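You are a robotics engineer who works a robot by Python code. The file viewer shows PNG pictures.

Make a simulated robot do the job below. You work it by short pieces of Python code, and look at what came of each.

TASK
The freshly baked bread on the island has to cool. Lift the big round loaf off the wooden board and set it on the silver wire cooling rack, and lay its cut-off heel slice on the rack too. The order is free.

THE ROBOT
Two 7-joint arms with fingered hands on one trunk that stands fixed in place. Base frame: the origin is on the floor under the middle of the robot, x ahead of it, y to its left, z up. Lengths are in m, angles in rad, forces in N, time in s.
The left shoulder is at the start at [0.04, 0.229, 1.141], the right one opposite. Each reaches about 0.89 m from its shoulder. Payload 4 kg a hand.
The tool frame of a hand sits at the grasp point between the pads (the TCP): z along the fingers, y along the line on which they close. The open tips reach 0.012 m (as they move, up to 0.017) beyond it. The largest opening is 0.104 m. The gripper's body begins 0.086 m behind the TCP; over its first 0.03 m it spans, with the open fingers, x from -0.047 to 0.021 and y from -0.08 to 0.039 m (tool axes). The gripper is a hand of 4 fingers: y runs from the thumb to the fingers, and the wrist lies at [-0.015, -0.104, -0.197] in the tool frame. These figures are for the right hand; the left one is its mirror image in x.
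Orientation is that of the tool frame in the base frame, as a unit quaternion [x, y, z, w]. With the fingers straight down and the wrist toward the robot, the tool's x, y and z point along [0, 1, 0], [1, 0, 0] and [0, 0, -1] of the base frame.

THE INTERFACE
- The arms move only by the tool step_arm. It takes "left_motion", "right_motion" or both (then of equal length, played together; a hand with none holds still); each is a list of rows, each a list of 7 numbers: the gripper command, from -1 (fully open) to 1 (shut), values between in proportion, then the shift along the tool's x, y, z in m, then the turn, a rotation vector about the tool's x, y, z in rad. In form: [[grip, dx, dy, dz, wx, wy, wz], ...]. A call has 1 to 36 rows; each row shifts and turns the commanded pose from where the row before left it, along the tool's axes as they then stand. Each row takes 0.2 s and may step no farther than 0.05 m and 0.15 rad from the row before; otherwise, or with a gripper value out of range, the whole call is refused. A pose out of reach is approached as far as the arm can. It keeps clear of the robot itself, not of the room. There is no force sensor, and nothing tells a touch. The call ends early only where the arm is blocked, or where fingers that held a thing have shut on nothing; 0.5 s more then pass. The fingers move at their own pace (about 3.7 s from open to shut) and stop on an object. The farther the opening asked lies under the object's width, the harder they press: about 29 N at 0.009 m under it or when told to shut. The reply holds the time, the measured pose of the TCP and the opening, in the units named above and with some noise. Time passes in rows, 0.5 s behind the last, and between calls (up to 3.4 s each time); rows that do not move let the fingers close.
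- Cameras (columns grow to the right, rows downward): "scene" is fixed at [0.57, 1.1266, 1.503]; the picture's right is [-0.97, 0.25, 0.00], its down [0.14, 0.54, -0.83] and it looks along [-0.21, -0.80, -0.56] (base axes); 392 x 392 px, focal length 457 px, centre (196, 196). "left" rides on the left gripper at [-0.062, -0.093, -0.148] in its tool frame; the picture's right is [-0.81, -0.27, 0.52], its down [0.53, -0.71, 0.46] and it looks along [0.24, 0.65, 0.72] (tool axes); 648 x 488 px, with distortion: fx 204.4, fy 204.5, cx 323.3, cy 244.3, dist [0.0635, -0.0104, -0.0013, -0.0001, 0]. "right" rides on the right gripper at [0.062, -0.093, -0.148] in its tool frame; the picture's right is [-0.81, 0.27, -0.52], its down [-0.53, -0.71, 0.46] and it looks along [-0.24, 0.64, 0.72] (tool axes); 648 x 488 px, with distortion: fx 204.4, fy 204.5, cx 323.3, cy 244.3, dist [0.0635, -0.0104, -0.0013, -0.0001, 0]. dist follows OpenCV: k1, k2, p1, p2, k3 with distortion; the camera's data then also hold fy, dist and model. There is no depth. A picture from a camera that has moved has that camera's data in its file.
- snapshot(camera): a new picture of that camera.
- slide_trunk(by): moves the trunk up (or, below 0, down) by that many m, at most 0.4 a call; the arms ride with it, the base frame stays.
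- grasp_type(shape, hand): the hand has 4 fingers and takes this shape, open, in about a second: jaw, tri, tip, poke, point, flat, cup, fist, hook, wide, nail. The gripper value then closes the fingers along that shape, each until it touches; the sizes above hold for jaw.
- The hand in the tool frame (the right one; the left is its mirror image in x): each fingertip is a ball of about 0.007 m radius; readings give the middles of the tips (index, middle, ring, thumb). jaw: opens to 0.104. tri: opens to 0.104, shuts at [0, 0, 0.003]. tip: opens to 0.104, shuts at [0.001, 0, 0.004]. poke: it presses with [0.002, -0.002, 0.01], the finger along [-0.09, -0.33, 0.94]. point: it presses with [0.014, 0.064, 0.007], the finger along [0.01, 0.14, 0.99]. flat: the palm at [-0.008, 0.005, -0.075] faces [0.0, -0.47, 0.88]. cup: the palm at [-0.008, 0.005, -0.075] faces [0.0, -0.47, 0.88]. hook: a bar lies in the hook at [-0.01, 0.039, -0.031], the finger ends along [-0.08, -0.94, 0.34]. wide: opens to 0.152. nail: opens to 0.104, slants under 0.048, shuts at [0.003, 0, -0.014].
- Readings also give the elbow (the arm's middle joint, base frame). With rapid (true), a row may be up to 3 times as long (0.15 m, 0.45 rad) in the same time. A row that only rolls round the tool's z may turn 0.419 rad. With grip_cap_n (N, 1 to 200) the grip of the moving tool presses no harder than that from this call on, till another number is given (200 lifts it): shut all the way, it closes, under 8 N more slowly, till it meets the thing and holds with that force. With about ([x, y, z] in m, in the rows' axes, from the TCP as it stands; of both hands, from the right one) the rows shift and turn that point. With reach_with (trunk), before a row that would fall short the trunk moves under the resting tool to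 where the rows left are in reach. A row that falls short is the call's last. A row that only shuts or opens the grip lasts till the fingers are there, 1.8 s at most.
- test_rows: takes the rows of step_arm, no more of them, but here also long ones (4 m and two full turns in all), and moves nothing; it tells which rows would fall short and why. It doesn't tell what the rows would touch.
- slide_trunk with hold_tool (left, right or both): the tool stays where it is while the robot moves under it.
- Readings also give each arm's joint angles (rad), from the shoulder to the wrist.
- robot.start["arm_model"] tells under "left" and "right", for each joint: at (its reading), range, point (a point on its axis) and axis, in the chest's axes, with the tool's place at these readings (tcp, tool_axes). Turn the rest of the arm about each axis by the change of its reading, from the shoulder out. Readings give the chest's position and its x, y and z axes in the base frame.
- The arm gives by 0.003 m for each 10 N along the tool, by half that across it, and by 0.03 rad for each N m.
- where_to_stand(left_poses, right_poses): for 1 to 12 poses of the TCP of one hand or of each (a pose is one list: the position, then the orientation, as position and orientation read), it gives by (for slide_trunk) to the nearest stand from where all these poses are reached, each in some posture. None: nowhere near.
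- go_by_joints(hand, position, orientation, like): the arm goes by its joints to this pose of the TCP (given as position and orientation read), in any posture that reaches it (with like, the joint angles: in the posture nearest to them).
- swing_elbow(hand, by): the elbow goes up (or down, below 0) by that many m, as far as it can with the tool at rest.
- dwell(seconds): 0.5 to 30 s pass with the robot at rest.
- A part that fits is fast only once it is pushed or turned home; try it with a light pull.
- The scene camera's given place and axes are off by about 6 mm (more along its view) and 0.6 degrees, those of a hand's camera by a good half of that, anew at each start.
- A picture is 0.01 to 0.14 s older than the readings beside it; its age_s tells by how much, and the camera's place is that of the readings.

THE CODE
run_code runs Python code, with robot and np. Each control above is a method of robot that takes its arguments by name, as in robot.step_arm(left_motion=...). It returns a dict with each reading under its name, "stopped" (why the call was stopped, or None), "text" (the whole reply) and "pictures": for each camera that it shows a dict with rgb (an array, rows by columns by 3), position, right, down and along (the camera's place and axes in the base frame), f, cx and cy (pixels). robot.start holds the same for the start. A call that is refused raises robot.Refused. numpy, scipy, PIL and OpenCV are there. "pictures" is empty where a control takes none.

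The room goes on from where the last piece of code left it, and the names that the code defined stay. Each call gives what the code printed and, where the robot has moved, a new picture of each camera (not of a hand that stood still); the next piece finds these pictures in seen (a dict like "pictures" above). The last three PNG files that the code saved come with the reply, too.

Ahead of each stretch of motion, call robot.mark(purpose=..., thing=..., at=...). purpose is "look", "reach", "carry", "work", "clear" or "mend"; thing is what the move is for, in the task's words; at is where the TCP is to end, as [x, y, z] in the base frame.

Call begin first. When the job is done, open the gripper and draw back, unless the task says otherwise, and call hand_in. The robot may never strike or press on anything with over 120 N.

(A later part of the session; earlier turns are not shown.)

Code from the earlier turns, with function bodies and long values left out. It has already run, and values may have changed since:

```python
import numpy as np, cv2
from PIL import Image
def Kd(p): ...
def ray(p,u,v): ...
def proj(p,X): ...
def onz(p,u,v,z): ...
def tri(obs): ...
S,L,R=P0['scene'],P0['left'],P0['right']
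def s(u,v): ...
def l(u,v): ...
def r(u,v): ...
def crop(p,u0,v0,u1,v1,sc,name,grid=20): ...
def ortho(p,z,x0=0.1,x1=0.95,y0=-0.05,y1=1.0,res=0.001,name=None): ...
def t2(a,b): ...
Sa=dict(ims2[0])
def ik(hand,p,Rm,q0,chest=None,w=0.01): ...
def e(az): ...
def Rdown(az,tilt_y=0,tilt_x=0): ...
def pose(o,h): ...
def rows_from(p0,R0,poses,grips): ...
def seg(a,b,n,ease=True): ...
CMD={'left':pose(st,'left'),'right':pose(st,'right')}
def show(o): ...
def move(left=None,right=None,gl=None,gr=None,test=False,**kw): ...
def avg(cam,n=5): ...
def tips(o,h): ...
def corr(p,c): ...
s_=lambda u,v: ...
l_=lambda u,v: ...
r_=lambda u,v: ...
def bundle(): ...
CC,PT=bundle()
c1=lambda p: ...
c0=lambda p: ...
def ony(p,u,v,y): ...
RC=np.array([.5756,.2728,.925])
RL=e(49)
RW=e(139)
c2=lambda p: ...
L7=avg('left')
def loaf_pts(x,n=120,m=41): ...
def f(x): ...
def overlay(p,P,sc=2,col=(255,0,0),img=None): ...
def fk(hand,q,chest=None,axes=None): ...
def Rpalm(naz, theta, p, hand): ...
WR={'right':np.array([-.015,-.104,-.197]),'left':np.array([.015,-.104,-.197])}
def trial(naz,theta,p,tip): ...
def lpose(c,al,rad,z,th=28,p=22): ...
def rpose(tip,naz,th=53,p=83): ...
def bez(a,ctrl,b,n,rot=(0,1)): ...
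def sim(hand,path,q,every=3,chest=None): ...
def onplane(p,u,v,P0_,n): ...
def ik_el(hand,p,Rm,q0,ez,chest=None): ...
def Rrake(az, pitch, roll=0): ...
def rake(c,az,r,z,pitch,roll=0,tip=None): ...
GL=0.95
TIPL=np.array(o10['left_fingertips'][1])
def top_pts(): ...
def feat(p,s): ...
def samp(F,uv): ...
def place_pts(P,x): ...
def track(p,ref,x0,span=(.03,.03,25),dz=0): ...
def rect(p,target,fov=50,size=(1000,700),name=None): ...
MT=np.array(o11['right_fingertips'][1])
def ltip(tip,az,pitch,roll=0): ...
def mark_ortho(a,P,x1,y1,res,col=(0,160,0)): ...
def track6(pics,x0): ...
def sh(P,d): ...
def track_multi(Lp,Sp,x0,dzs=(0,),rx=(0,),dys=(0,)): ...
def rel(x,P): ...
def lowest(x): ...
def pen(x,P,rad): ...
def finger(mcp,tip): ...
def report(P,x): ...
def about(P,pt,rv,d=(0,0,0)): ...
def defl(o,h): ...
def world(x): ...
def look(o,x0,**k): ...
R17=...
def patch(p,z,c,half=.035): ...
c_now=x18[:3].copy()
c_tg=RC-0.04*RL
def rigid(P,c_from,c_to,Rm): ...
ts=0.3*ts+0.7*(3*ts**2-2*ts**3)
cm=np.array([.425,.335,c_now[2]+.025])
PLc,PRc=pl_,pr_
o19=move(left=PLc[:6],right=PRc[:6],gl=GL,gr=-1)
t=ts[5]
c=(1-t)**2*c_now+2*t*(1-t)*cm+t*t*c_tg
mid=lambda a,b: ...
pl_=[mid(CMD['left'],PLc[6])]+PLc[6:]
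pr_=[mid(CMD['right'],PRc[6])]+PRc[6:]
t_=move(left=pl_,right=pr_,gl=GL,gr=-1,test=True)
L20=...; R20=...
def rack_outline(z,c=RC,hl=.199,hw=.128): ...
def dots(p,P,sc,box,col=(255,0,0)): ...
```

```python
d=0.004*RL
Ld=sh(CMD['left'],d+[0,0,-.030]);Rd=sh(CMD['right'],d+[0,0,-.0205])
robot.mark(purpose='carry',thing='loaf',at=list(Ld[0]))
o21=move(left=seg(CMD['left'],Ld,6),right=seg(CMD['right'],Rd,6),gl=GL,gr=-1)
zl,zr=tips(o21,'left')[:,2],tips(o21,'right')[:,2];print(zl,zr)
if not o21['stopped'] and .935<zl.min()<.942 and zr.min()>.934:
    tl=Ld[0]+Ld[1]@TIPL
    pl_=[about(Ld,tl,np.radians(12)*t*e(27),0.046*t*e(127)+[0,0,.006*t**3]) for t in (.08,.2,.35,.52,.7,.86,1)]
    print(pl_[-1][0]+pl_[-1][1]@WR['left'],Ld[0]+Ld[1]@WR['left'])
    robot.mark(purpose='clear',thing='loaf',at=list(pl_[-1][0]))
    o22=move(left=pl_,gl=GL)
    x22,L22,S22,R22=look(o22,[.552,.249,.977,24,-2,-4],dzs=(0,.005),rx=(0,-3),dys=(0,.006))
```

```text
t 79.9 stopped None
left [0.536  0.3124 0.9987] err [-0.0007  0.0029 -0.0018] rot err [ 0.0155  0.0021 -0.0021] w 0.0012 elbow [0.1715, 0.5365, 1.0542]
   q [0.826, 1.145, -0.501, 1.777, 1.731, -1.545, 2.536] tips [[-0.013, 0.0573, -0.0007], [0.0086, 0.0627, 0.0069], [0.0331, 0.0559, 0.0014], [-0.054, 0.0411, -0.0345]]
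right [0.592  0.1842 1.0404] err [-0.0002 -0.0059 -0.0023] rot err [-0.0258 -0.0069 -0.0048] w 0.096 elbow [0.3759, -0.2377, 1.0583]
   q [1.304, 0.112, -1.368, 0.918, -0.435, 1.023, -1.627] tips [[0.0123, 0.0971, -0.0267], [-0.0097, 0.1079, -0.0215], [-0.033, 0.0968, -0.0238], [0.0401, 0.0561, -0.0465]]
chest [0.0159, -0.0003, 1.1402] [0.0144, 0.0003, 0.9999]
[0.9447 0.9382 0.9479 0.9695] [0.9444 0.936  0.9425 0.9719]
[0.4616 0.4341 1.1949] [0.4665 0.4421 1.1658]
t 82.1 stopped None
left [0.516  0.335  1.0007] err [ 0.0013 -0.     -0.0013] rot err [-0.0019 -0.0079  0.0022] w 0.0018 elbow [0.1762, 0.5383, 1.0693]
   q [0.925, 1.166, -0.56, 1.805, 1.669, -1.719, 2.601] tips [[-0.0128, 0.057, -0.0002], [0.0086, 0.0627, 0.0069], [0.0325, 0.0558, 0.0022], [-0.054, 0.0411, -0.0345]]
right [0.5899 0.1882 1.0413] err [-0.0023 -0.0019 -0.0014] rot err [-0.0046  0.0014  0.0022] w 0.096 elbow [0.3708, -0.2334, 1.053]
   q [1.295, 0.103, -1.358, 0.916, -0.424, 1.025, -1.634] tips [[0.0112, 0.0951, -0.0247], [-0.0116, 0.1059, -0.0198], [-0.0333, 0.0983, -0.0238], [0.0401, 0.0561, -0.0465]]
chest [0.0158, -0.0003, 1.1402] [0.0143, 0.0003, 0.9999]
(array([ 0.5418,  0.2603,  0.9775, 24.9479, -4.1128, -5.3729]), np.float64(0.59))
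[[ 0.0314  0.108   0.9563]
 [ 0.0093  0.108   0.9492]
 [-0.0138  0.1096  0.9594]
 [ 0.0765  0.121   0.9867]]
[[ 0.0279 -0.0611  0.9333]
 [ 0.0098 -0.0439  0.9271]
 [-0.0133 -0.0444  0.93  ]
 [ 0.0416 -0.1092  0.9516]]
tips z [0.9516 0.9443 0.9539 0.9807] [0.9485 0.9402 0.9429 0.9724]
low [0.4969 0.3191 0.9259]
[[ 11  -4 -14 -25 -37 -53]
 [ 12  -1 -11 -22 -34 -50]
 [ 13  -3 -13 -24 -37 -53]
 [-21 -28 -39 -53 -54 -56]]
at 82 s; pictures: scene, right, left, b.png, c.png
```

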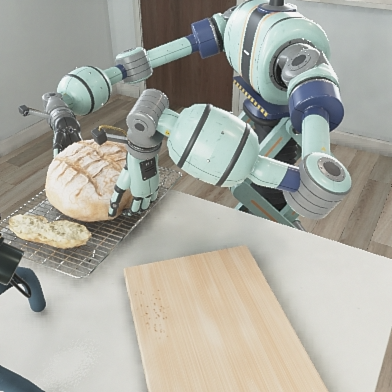

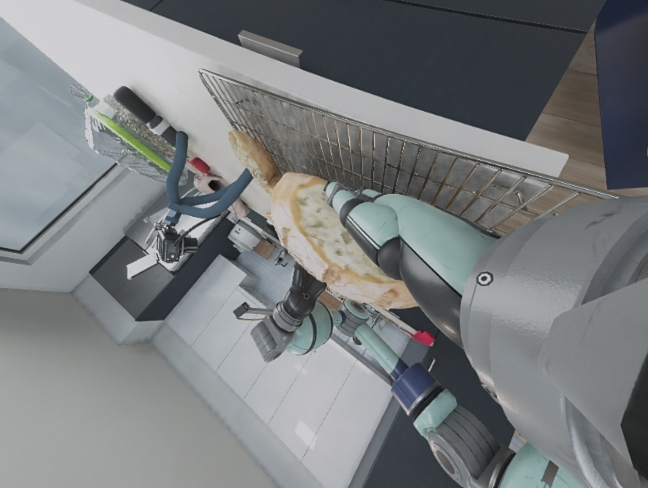

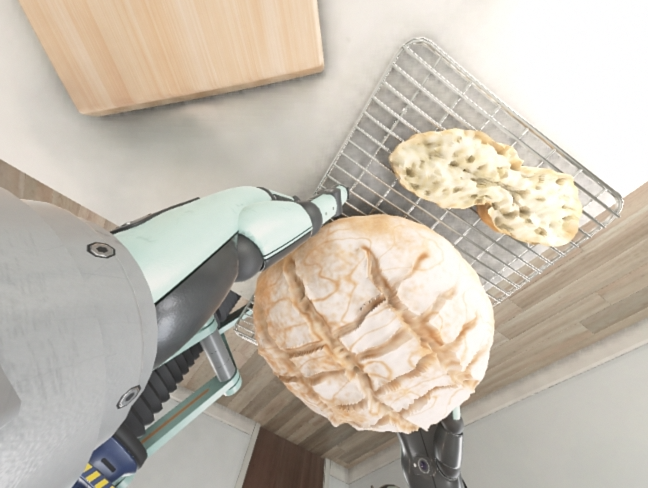

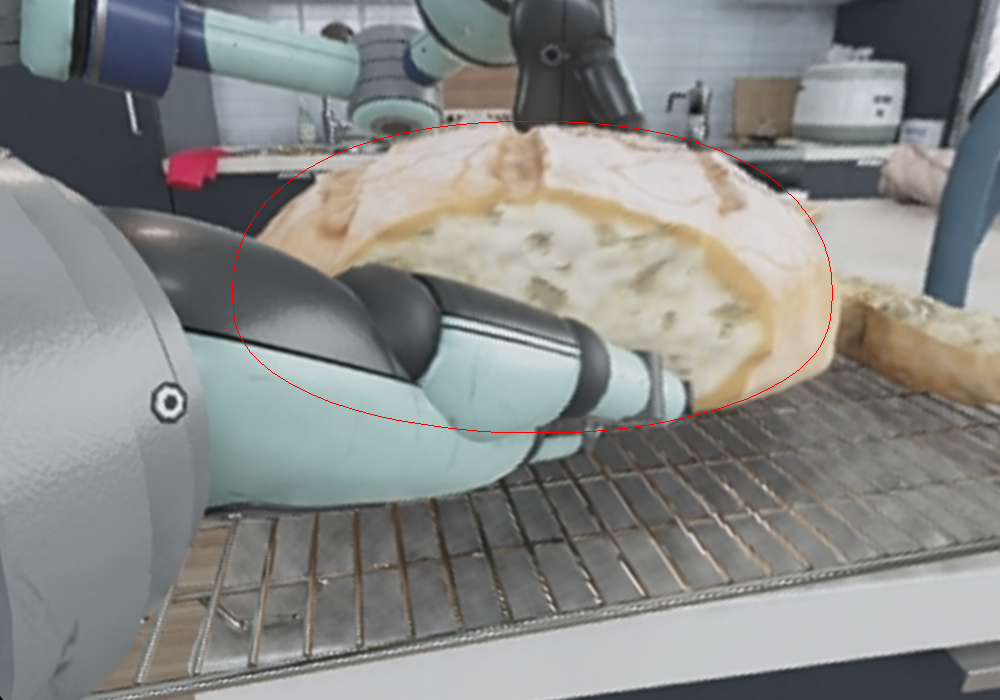

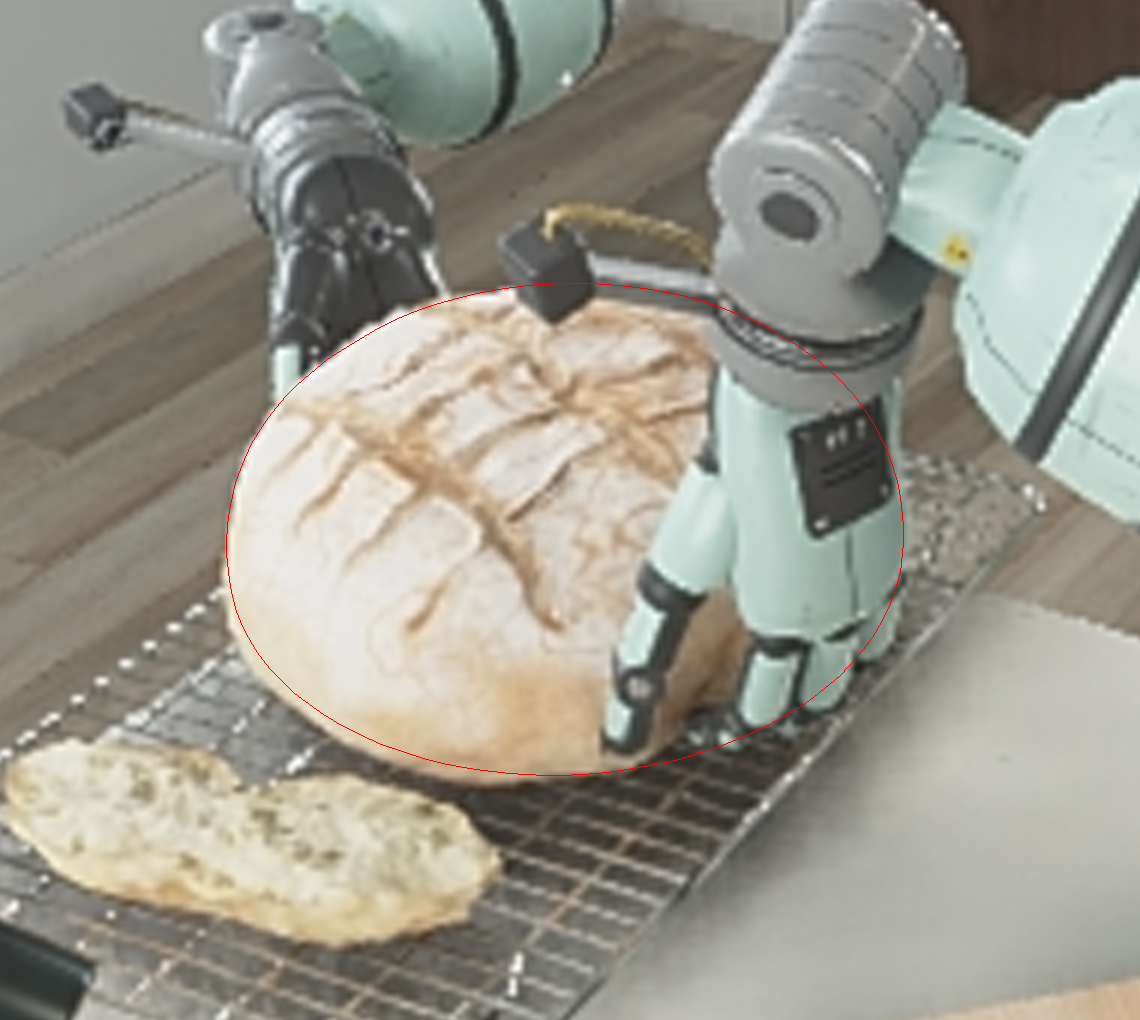

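```python
R0_=CMD['right'];tr=R0_[0]+R0_[1]@MT;L0_=CMD['left']
plan=[(5,.003,0),(10,.006,-.001),(15,.010,-.001),(19,.015,-.001),(21,.022,-.001),(22,.030,-.001),(22,.038,-.002),(22,.046,-.002),(22,.055,-.002),(22,.066,-.001),(22,.080,.004),(22,.096,.015),(22,.112,.034),(22,.126,.058),(22,.136,.08),(22,.14,.092)]
pr_=[about(R0_,tr,-np.radians(a)*e(25),-dd*e(115)+[0,0,dz]) for a,dd,dz in plan]
pl_=bez(L0_,[L0_[0]+.06*e(125),L0_[0]+.07*e(125)+[0,0,.02]],sh(L0_,.10*e(122)+[0,0,.10]),len(plan))
sim('left',pl_,o22['left_joint angles'],8);sim('right',pr_,o22['right_joint angles'],4)
t_=move(left=pl_,right=pr_,gl=GL,gr=-1,test=True)
if 'every row is in reach' in t_['text']:
    robot.mark(purpose='clear',thing='loaf',at=list(pr_[-1][0]))
    print([round(p[0][2]-L0_[0][2],3) for p in pl_])
    o23=move(left=pl_,right=pr_,gl=[GL]*11+[-1]*5,gr=-1)
    x23,L23,S23,R23=look(o23,[.545,.254,.969,25,0,0],dzs=(0,.004),rx=(0,),dys=(0,.006,-.006))
    print((x23[:3]-RC)@RL,(x23[:3]-RC)@RW)
```

```text
7 [ 0.86  1.34 -0.49  1.81  1.79 -1.71  2.49] 0.0 el [0.142 0.561 1.1  ] bulge [0.327 0.523 1.172] wr [0.427 0.485 1.215] tip [0.433 0.443 0.944]
15 [ 1.04  1.33 -0.44  1.7   1.84 -1.95  2.49] 0.0 el [0.151 0.56  1.116] bulge [0.318 0.545 1.229] wr [0.409 0.519 1.295] tip [0.415 0.477 1.024]
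3 [ 1.5   0.1  -1.54  0.99 -0.58  0.96 -1.44] 0.0001 el [ 0.4   -0.231  1.114] bulge [ 0.55  -0.095  1.106] wr [ 0.622 -0.005  1.103] tip [0.586 0.214 0.941]
7 [ 1.53  0.13 -1.56  0.98 -0.59  1.   -1.44] 0.0 el [ 0.401 -0.242  1.123] bulge [ 0.556 -0.112  1.116] wr [ 0.632 -0.026  1.113] tip [0.599 0.186 0.94 ]
11 [ 1.55  0.18 -1.53  0.93 -0.57  1.11 -1.47] 0.0 el [ 0.4   -0.262  1.13 ] bulge [ 0.568 -0.149  1.13 ] wr [ 0.653 -0.071  1.13 ] tip [0.62  0.14  0.957]
15 [ 1.66  0.2  -1.5   0.81 -0.53  1.27 -1.44] 0.0 el [ 0.398 -0.267  1.171] bulge [ 0.578 -0.177  1.194] wr [ 0.671 -0.111  1.207] tip [0.639 0.1   1.034]
every row is in reach
left fingertips at the last pose, as now bent (base frame): [[0.457, 0.452, 1.053], [0.438, 0.439, 1.045], [0.417, 0.429, 1.056], [0.485, 0.49, 1.082]]
right fingertips at the last pose, as now bent (base frame): [[0.658, 0.098, 1.046], [0.637, 0.098, 1.034], [0.616, 0.086, 1.038], [0.689, 0.077, 1.085]]
[np.float64(0.0), np.float64(0.0), np.float64(0.001), np.float64(0.003), np.float64(0.005), np.float64(0.009), np.float64(0.014), np.float64(0.02), np.float64(0.028), np.float64(0.037), np.float64(0.047), np.float64(0.058), np.float64(0.07), np.float64(0.081), np.float64(0.091), np.float64(0.1)]
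t 85.8 stopped None
left [0.4624 0.4202 1.1015] err [ 0.0007  0.0004 -0.0005] rot err [-0.0003 -0.003   0.0017] w 0.0604 elbow [0.1301, 0.5634, 1.1277]
   q [1.143, 1.363, -0.565, 1.696, 1.876, -1.915, 2.48] tips [[-0.0193, 0.099, -0.028], [0.0084, 0.1101, -0.024], [0.0378, 0.101, -0.0277], [-0.054, 0.0411, -0.0345]]
right [0.6314 0.0968 1.1434] err [-0.0028 -0.0031  0.0015] rot err [-0.0014  0.0028  0.0086] w 0.0001 elbow [0.3824, -0.2698, 1.1775]
   q [1.681, 0.204, -1.524, 0.817, -0.506, 1.278, -1.443] tips [[0.0107, 0.0924, -0.0194], [-0.0113, 0.1069, -0.0189], [-0.032, 0.0974, -0.0233], [0.0401, 0.0561, -0.0465]]
chest [0.0151, 0.0008, 1.1372] [0.0136, 0.0001, 0.9999]
(array([ 0.546 ,  0.2544,  0.9687, 25.0789,  0.5839, -0.526 ]), np.float64(0.7))
[[ 0.0405  0.2587  1.0335]
 [ 0.0127  0.264   1.0233]
 [-0.0162  0.2652  1.0344]
 [ 0.075   0.2299  1.0844]]
[[ 0.0082 -0.1882  1.0525]
 [-0.0099 -0.18    1.0351]
 [-0.0324 -0.18    1.0404]
 [ 0.0228 -0.2267  1.0875]]
tips z [1.0311 1.0212 1.0327 1.0815] [1.0515 1.0343 1.0399 1.0863]
low [0.5999 0.3042 0.9247]
[[-115 -135 -148 -162 -179 -197]
 [-110 -131 -145 -159 -177 -196]
 [-117 -137 -150 -163 -181 -199]
 [-153 -167 -184 -199 -202 -204]]
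-0.03327441607715792 0.010238644106521016
at 86 s; pictures: scene, right, left, b.png, c.png
```

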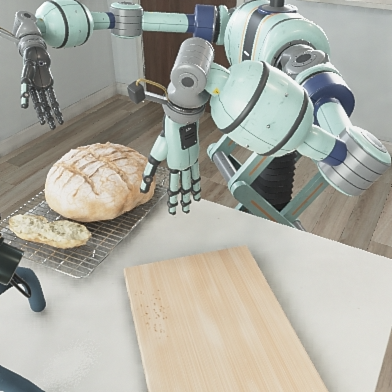

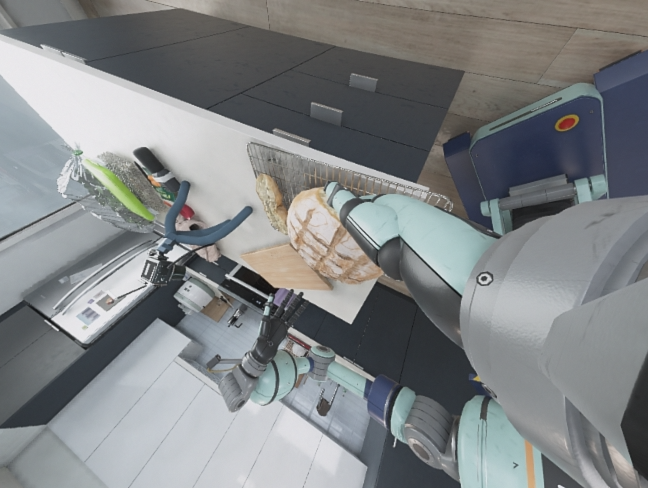

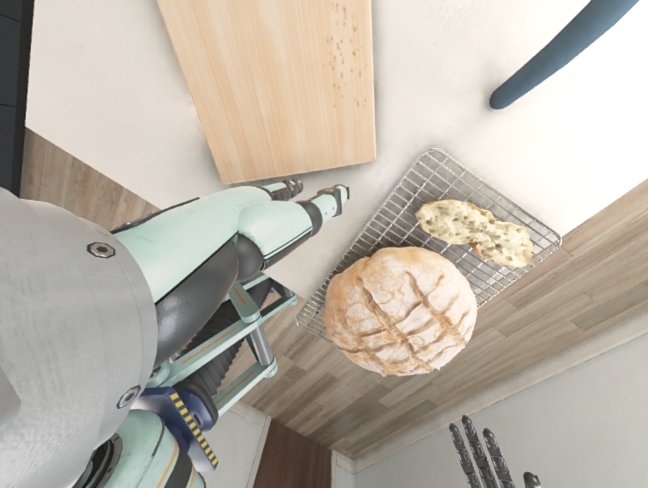

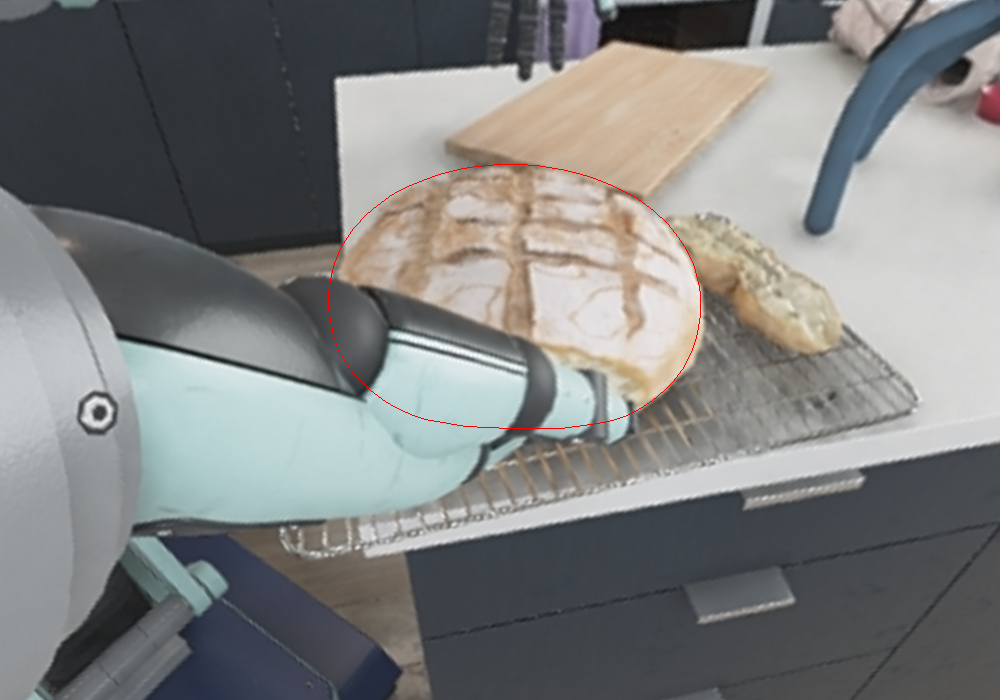

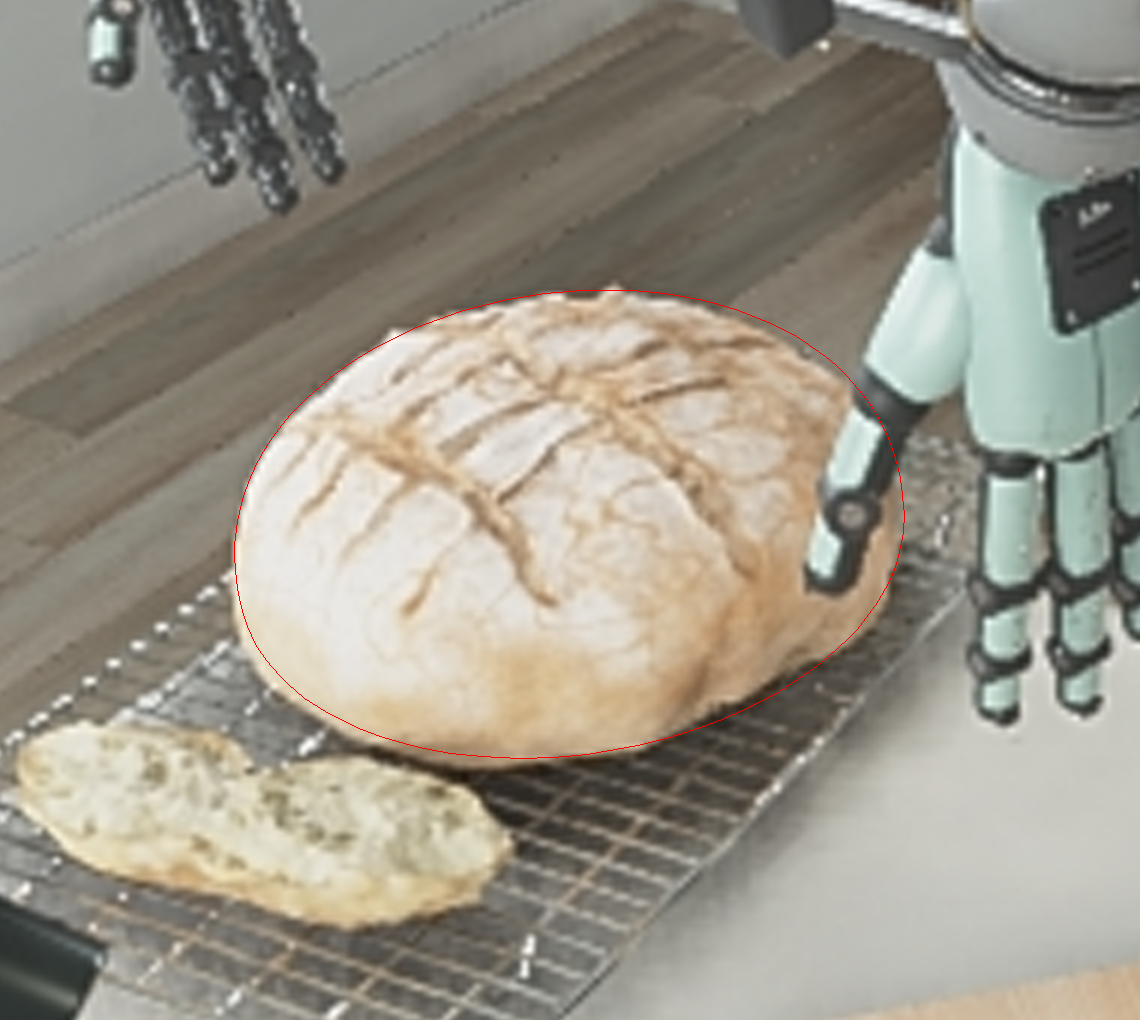

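```python
robot.dwell(seconds=2)
S24=avg('scene');L24=avg('left')
Image.fromarray(np.hstack([cv2.resize(a,None,fx=2,fy=2) for a in (((Sa['rgb'].astype(int)+S24['rgb'])//2).astype(np.uint8),np.clip(4*np.abs(S23['rgb'].astype(int)-S24['rgb']),0,255).astype(np.uint8))])).save('a.png')
Image.fromarray(dots(c1(L24),np.r_[rack_outline(.926),[PT['b1'],PT['b2']]],3,(200,120,600,400))).save('b.png')
```

```text
at 88 s; pictures: scene, a.png, b.png
```

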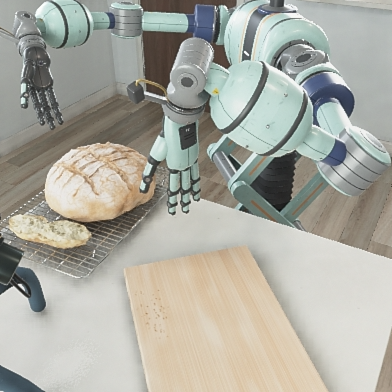

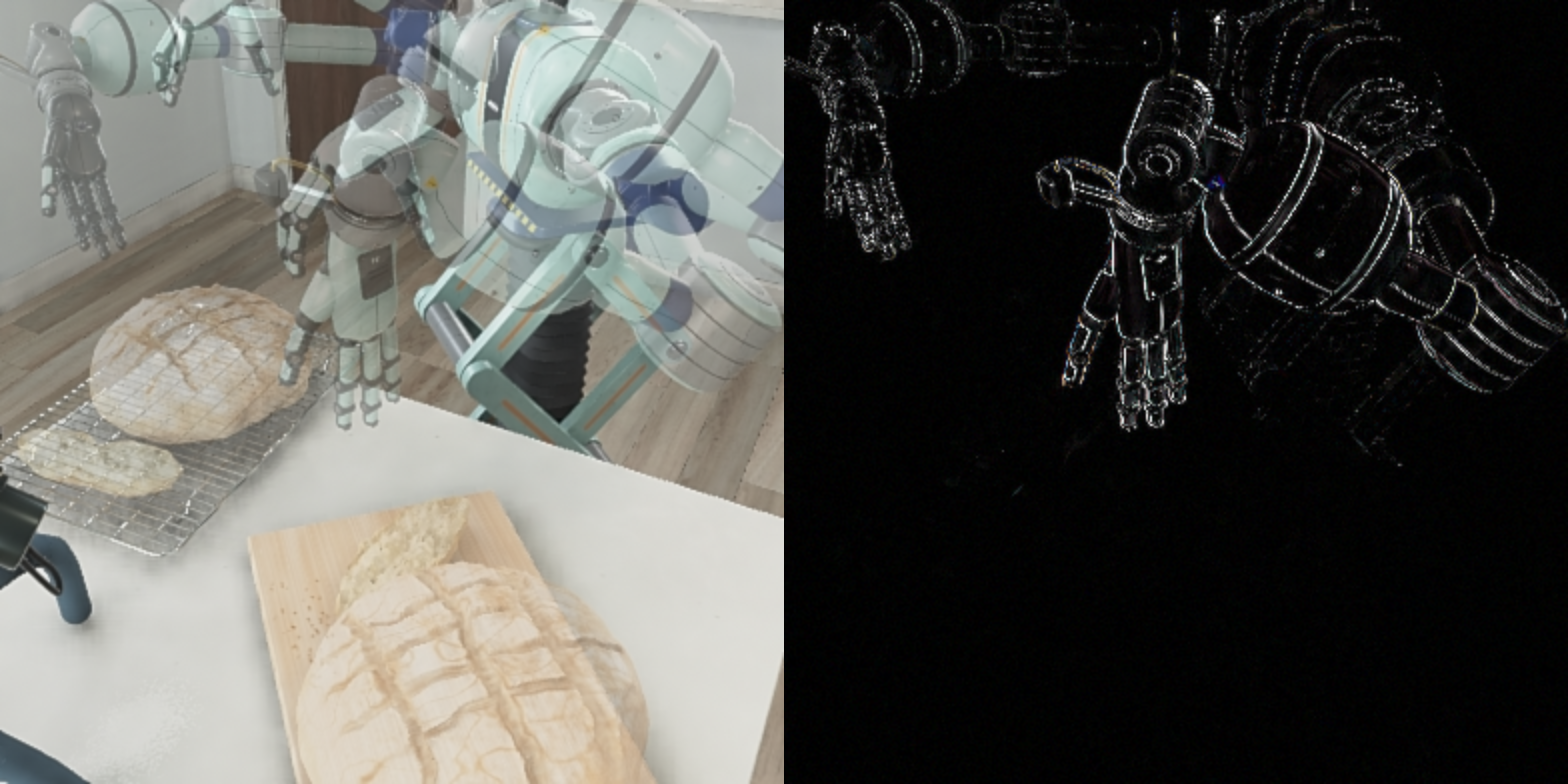

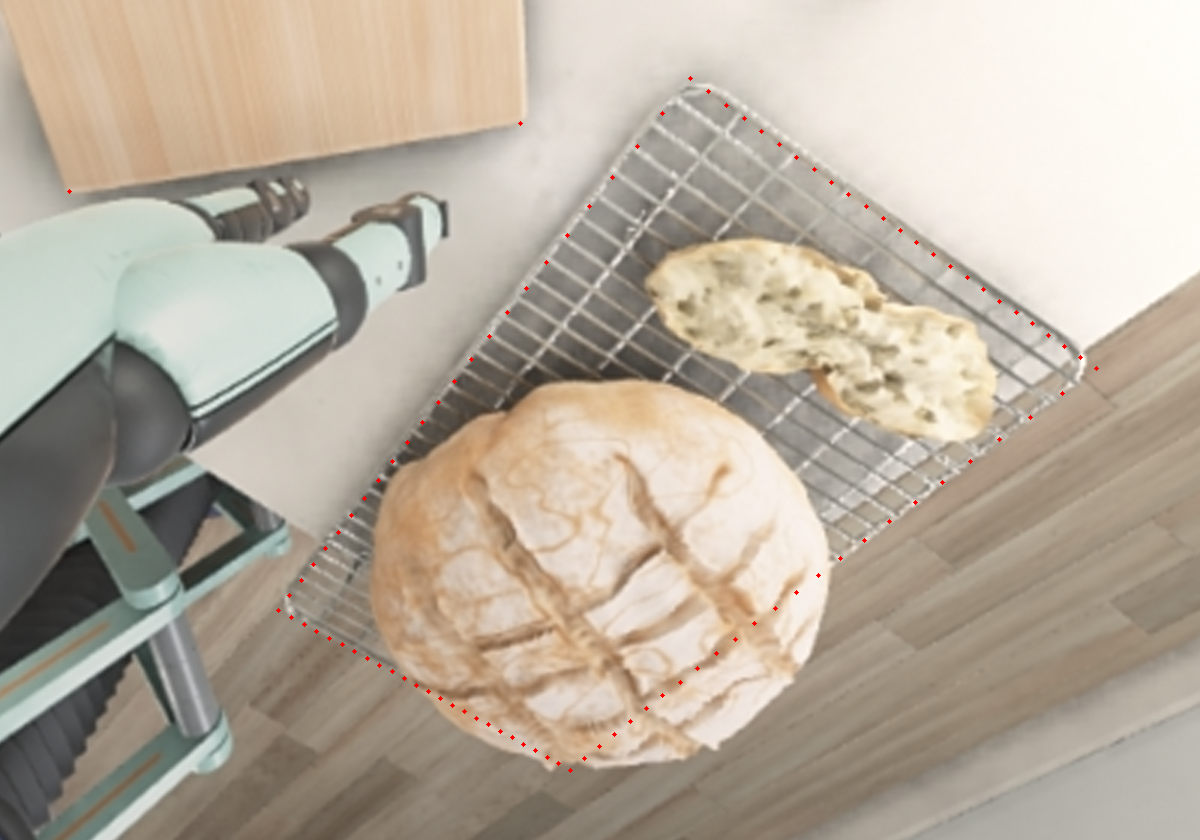

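Request:
hand_in()

```text
Handed in.
```

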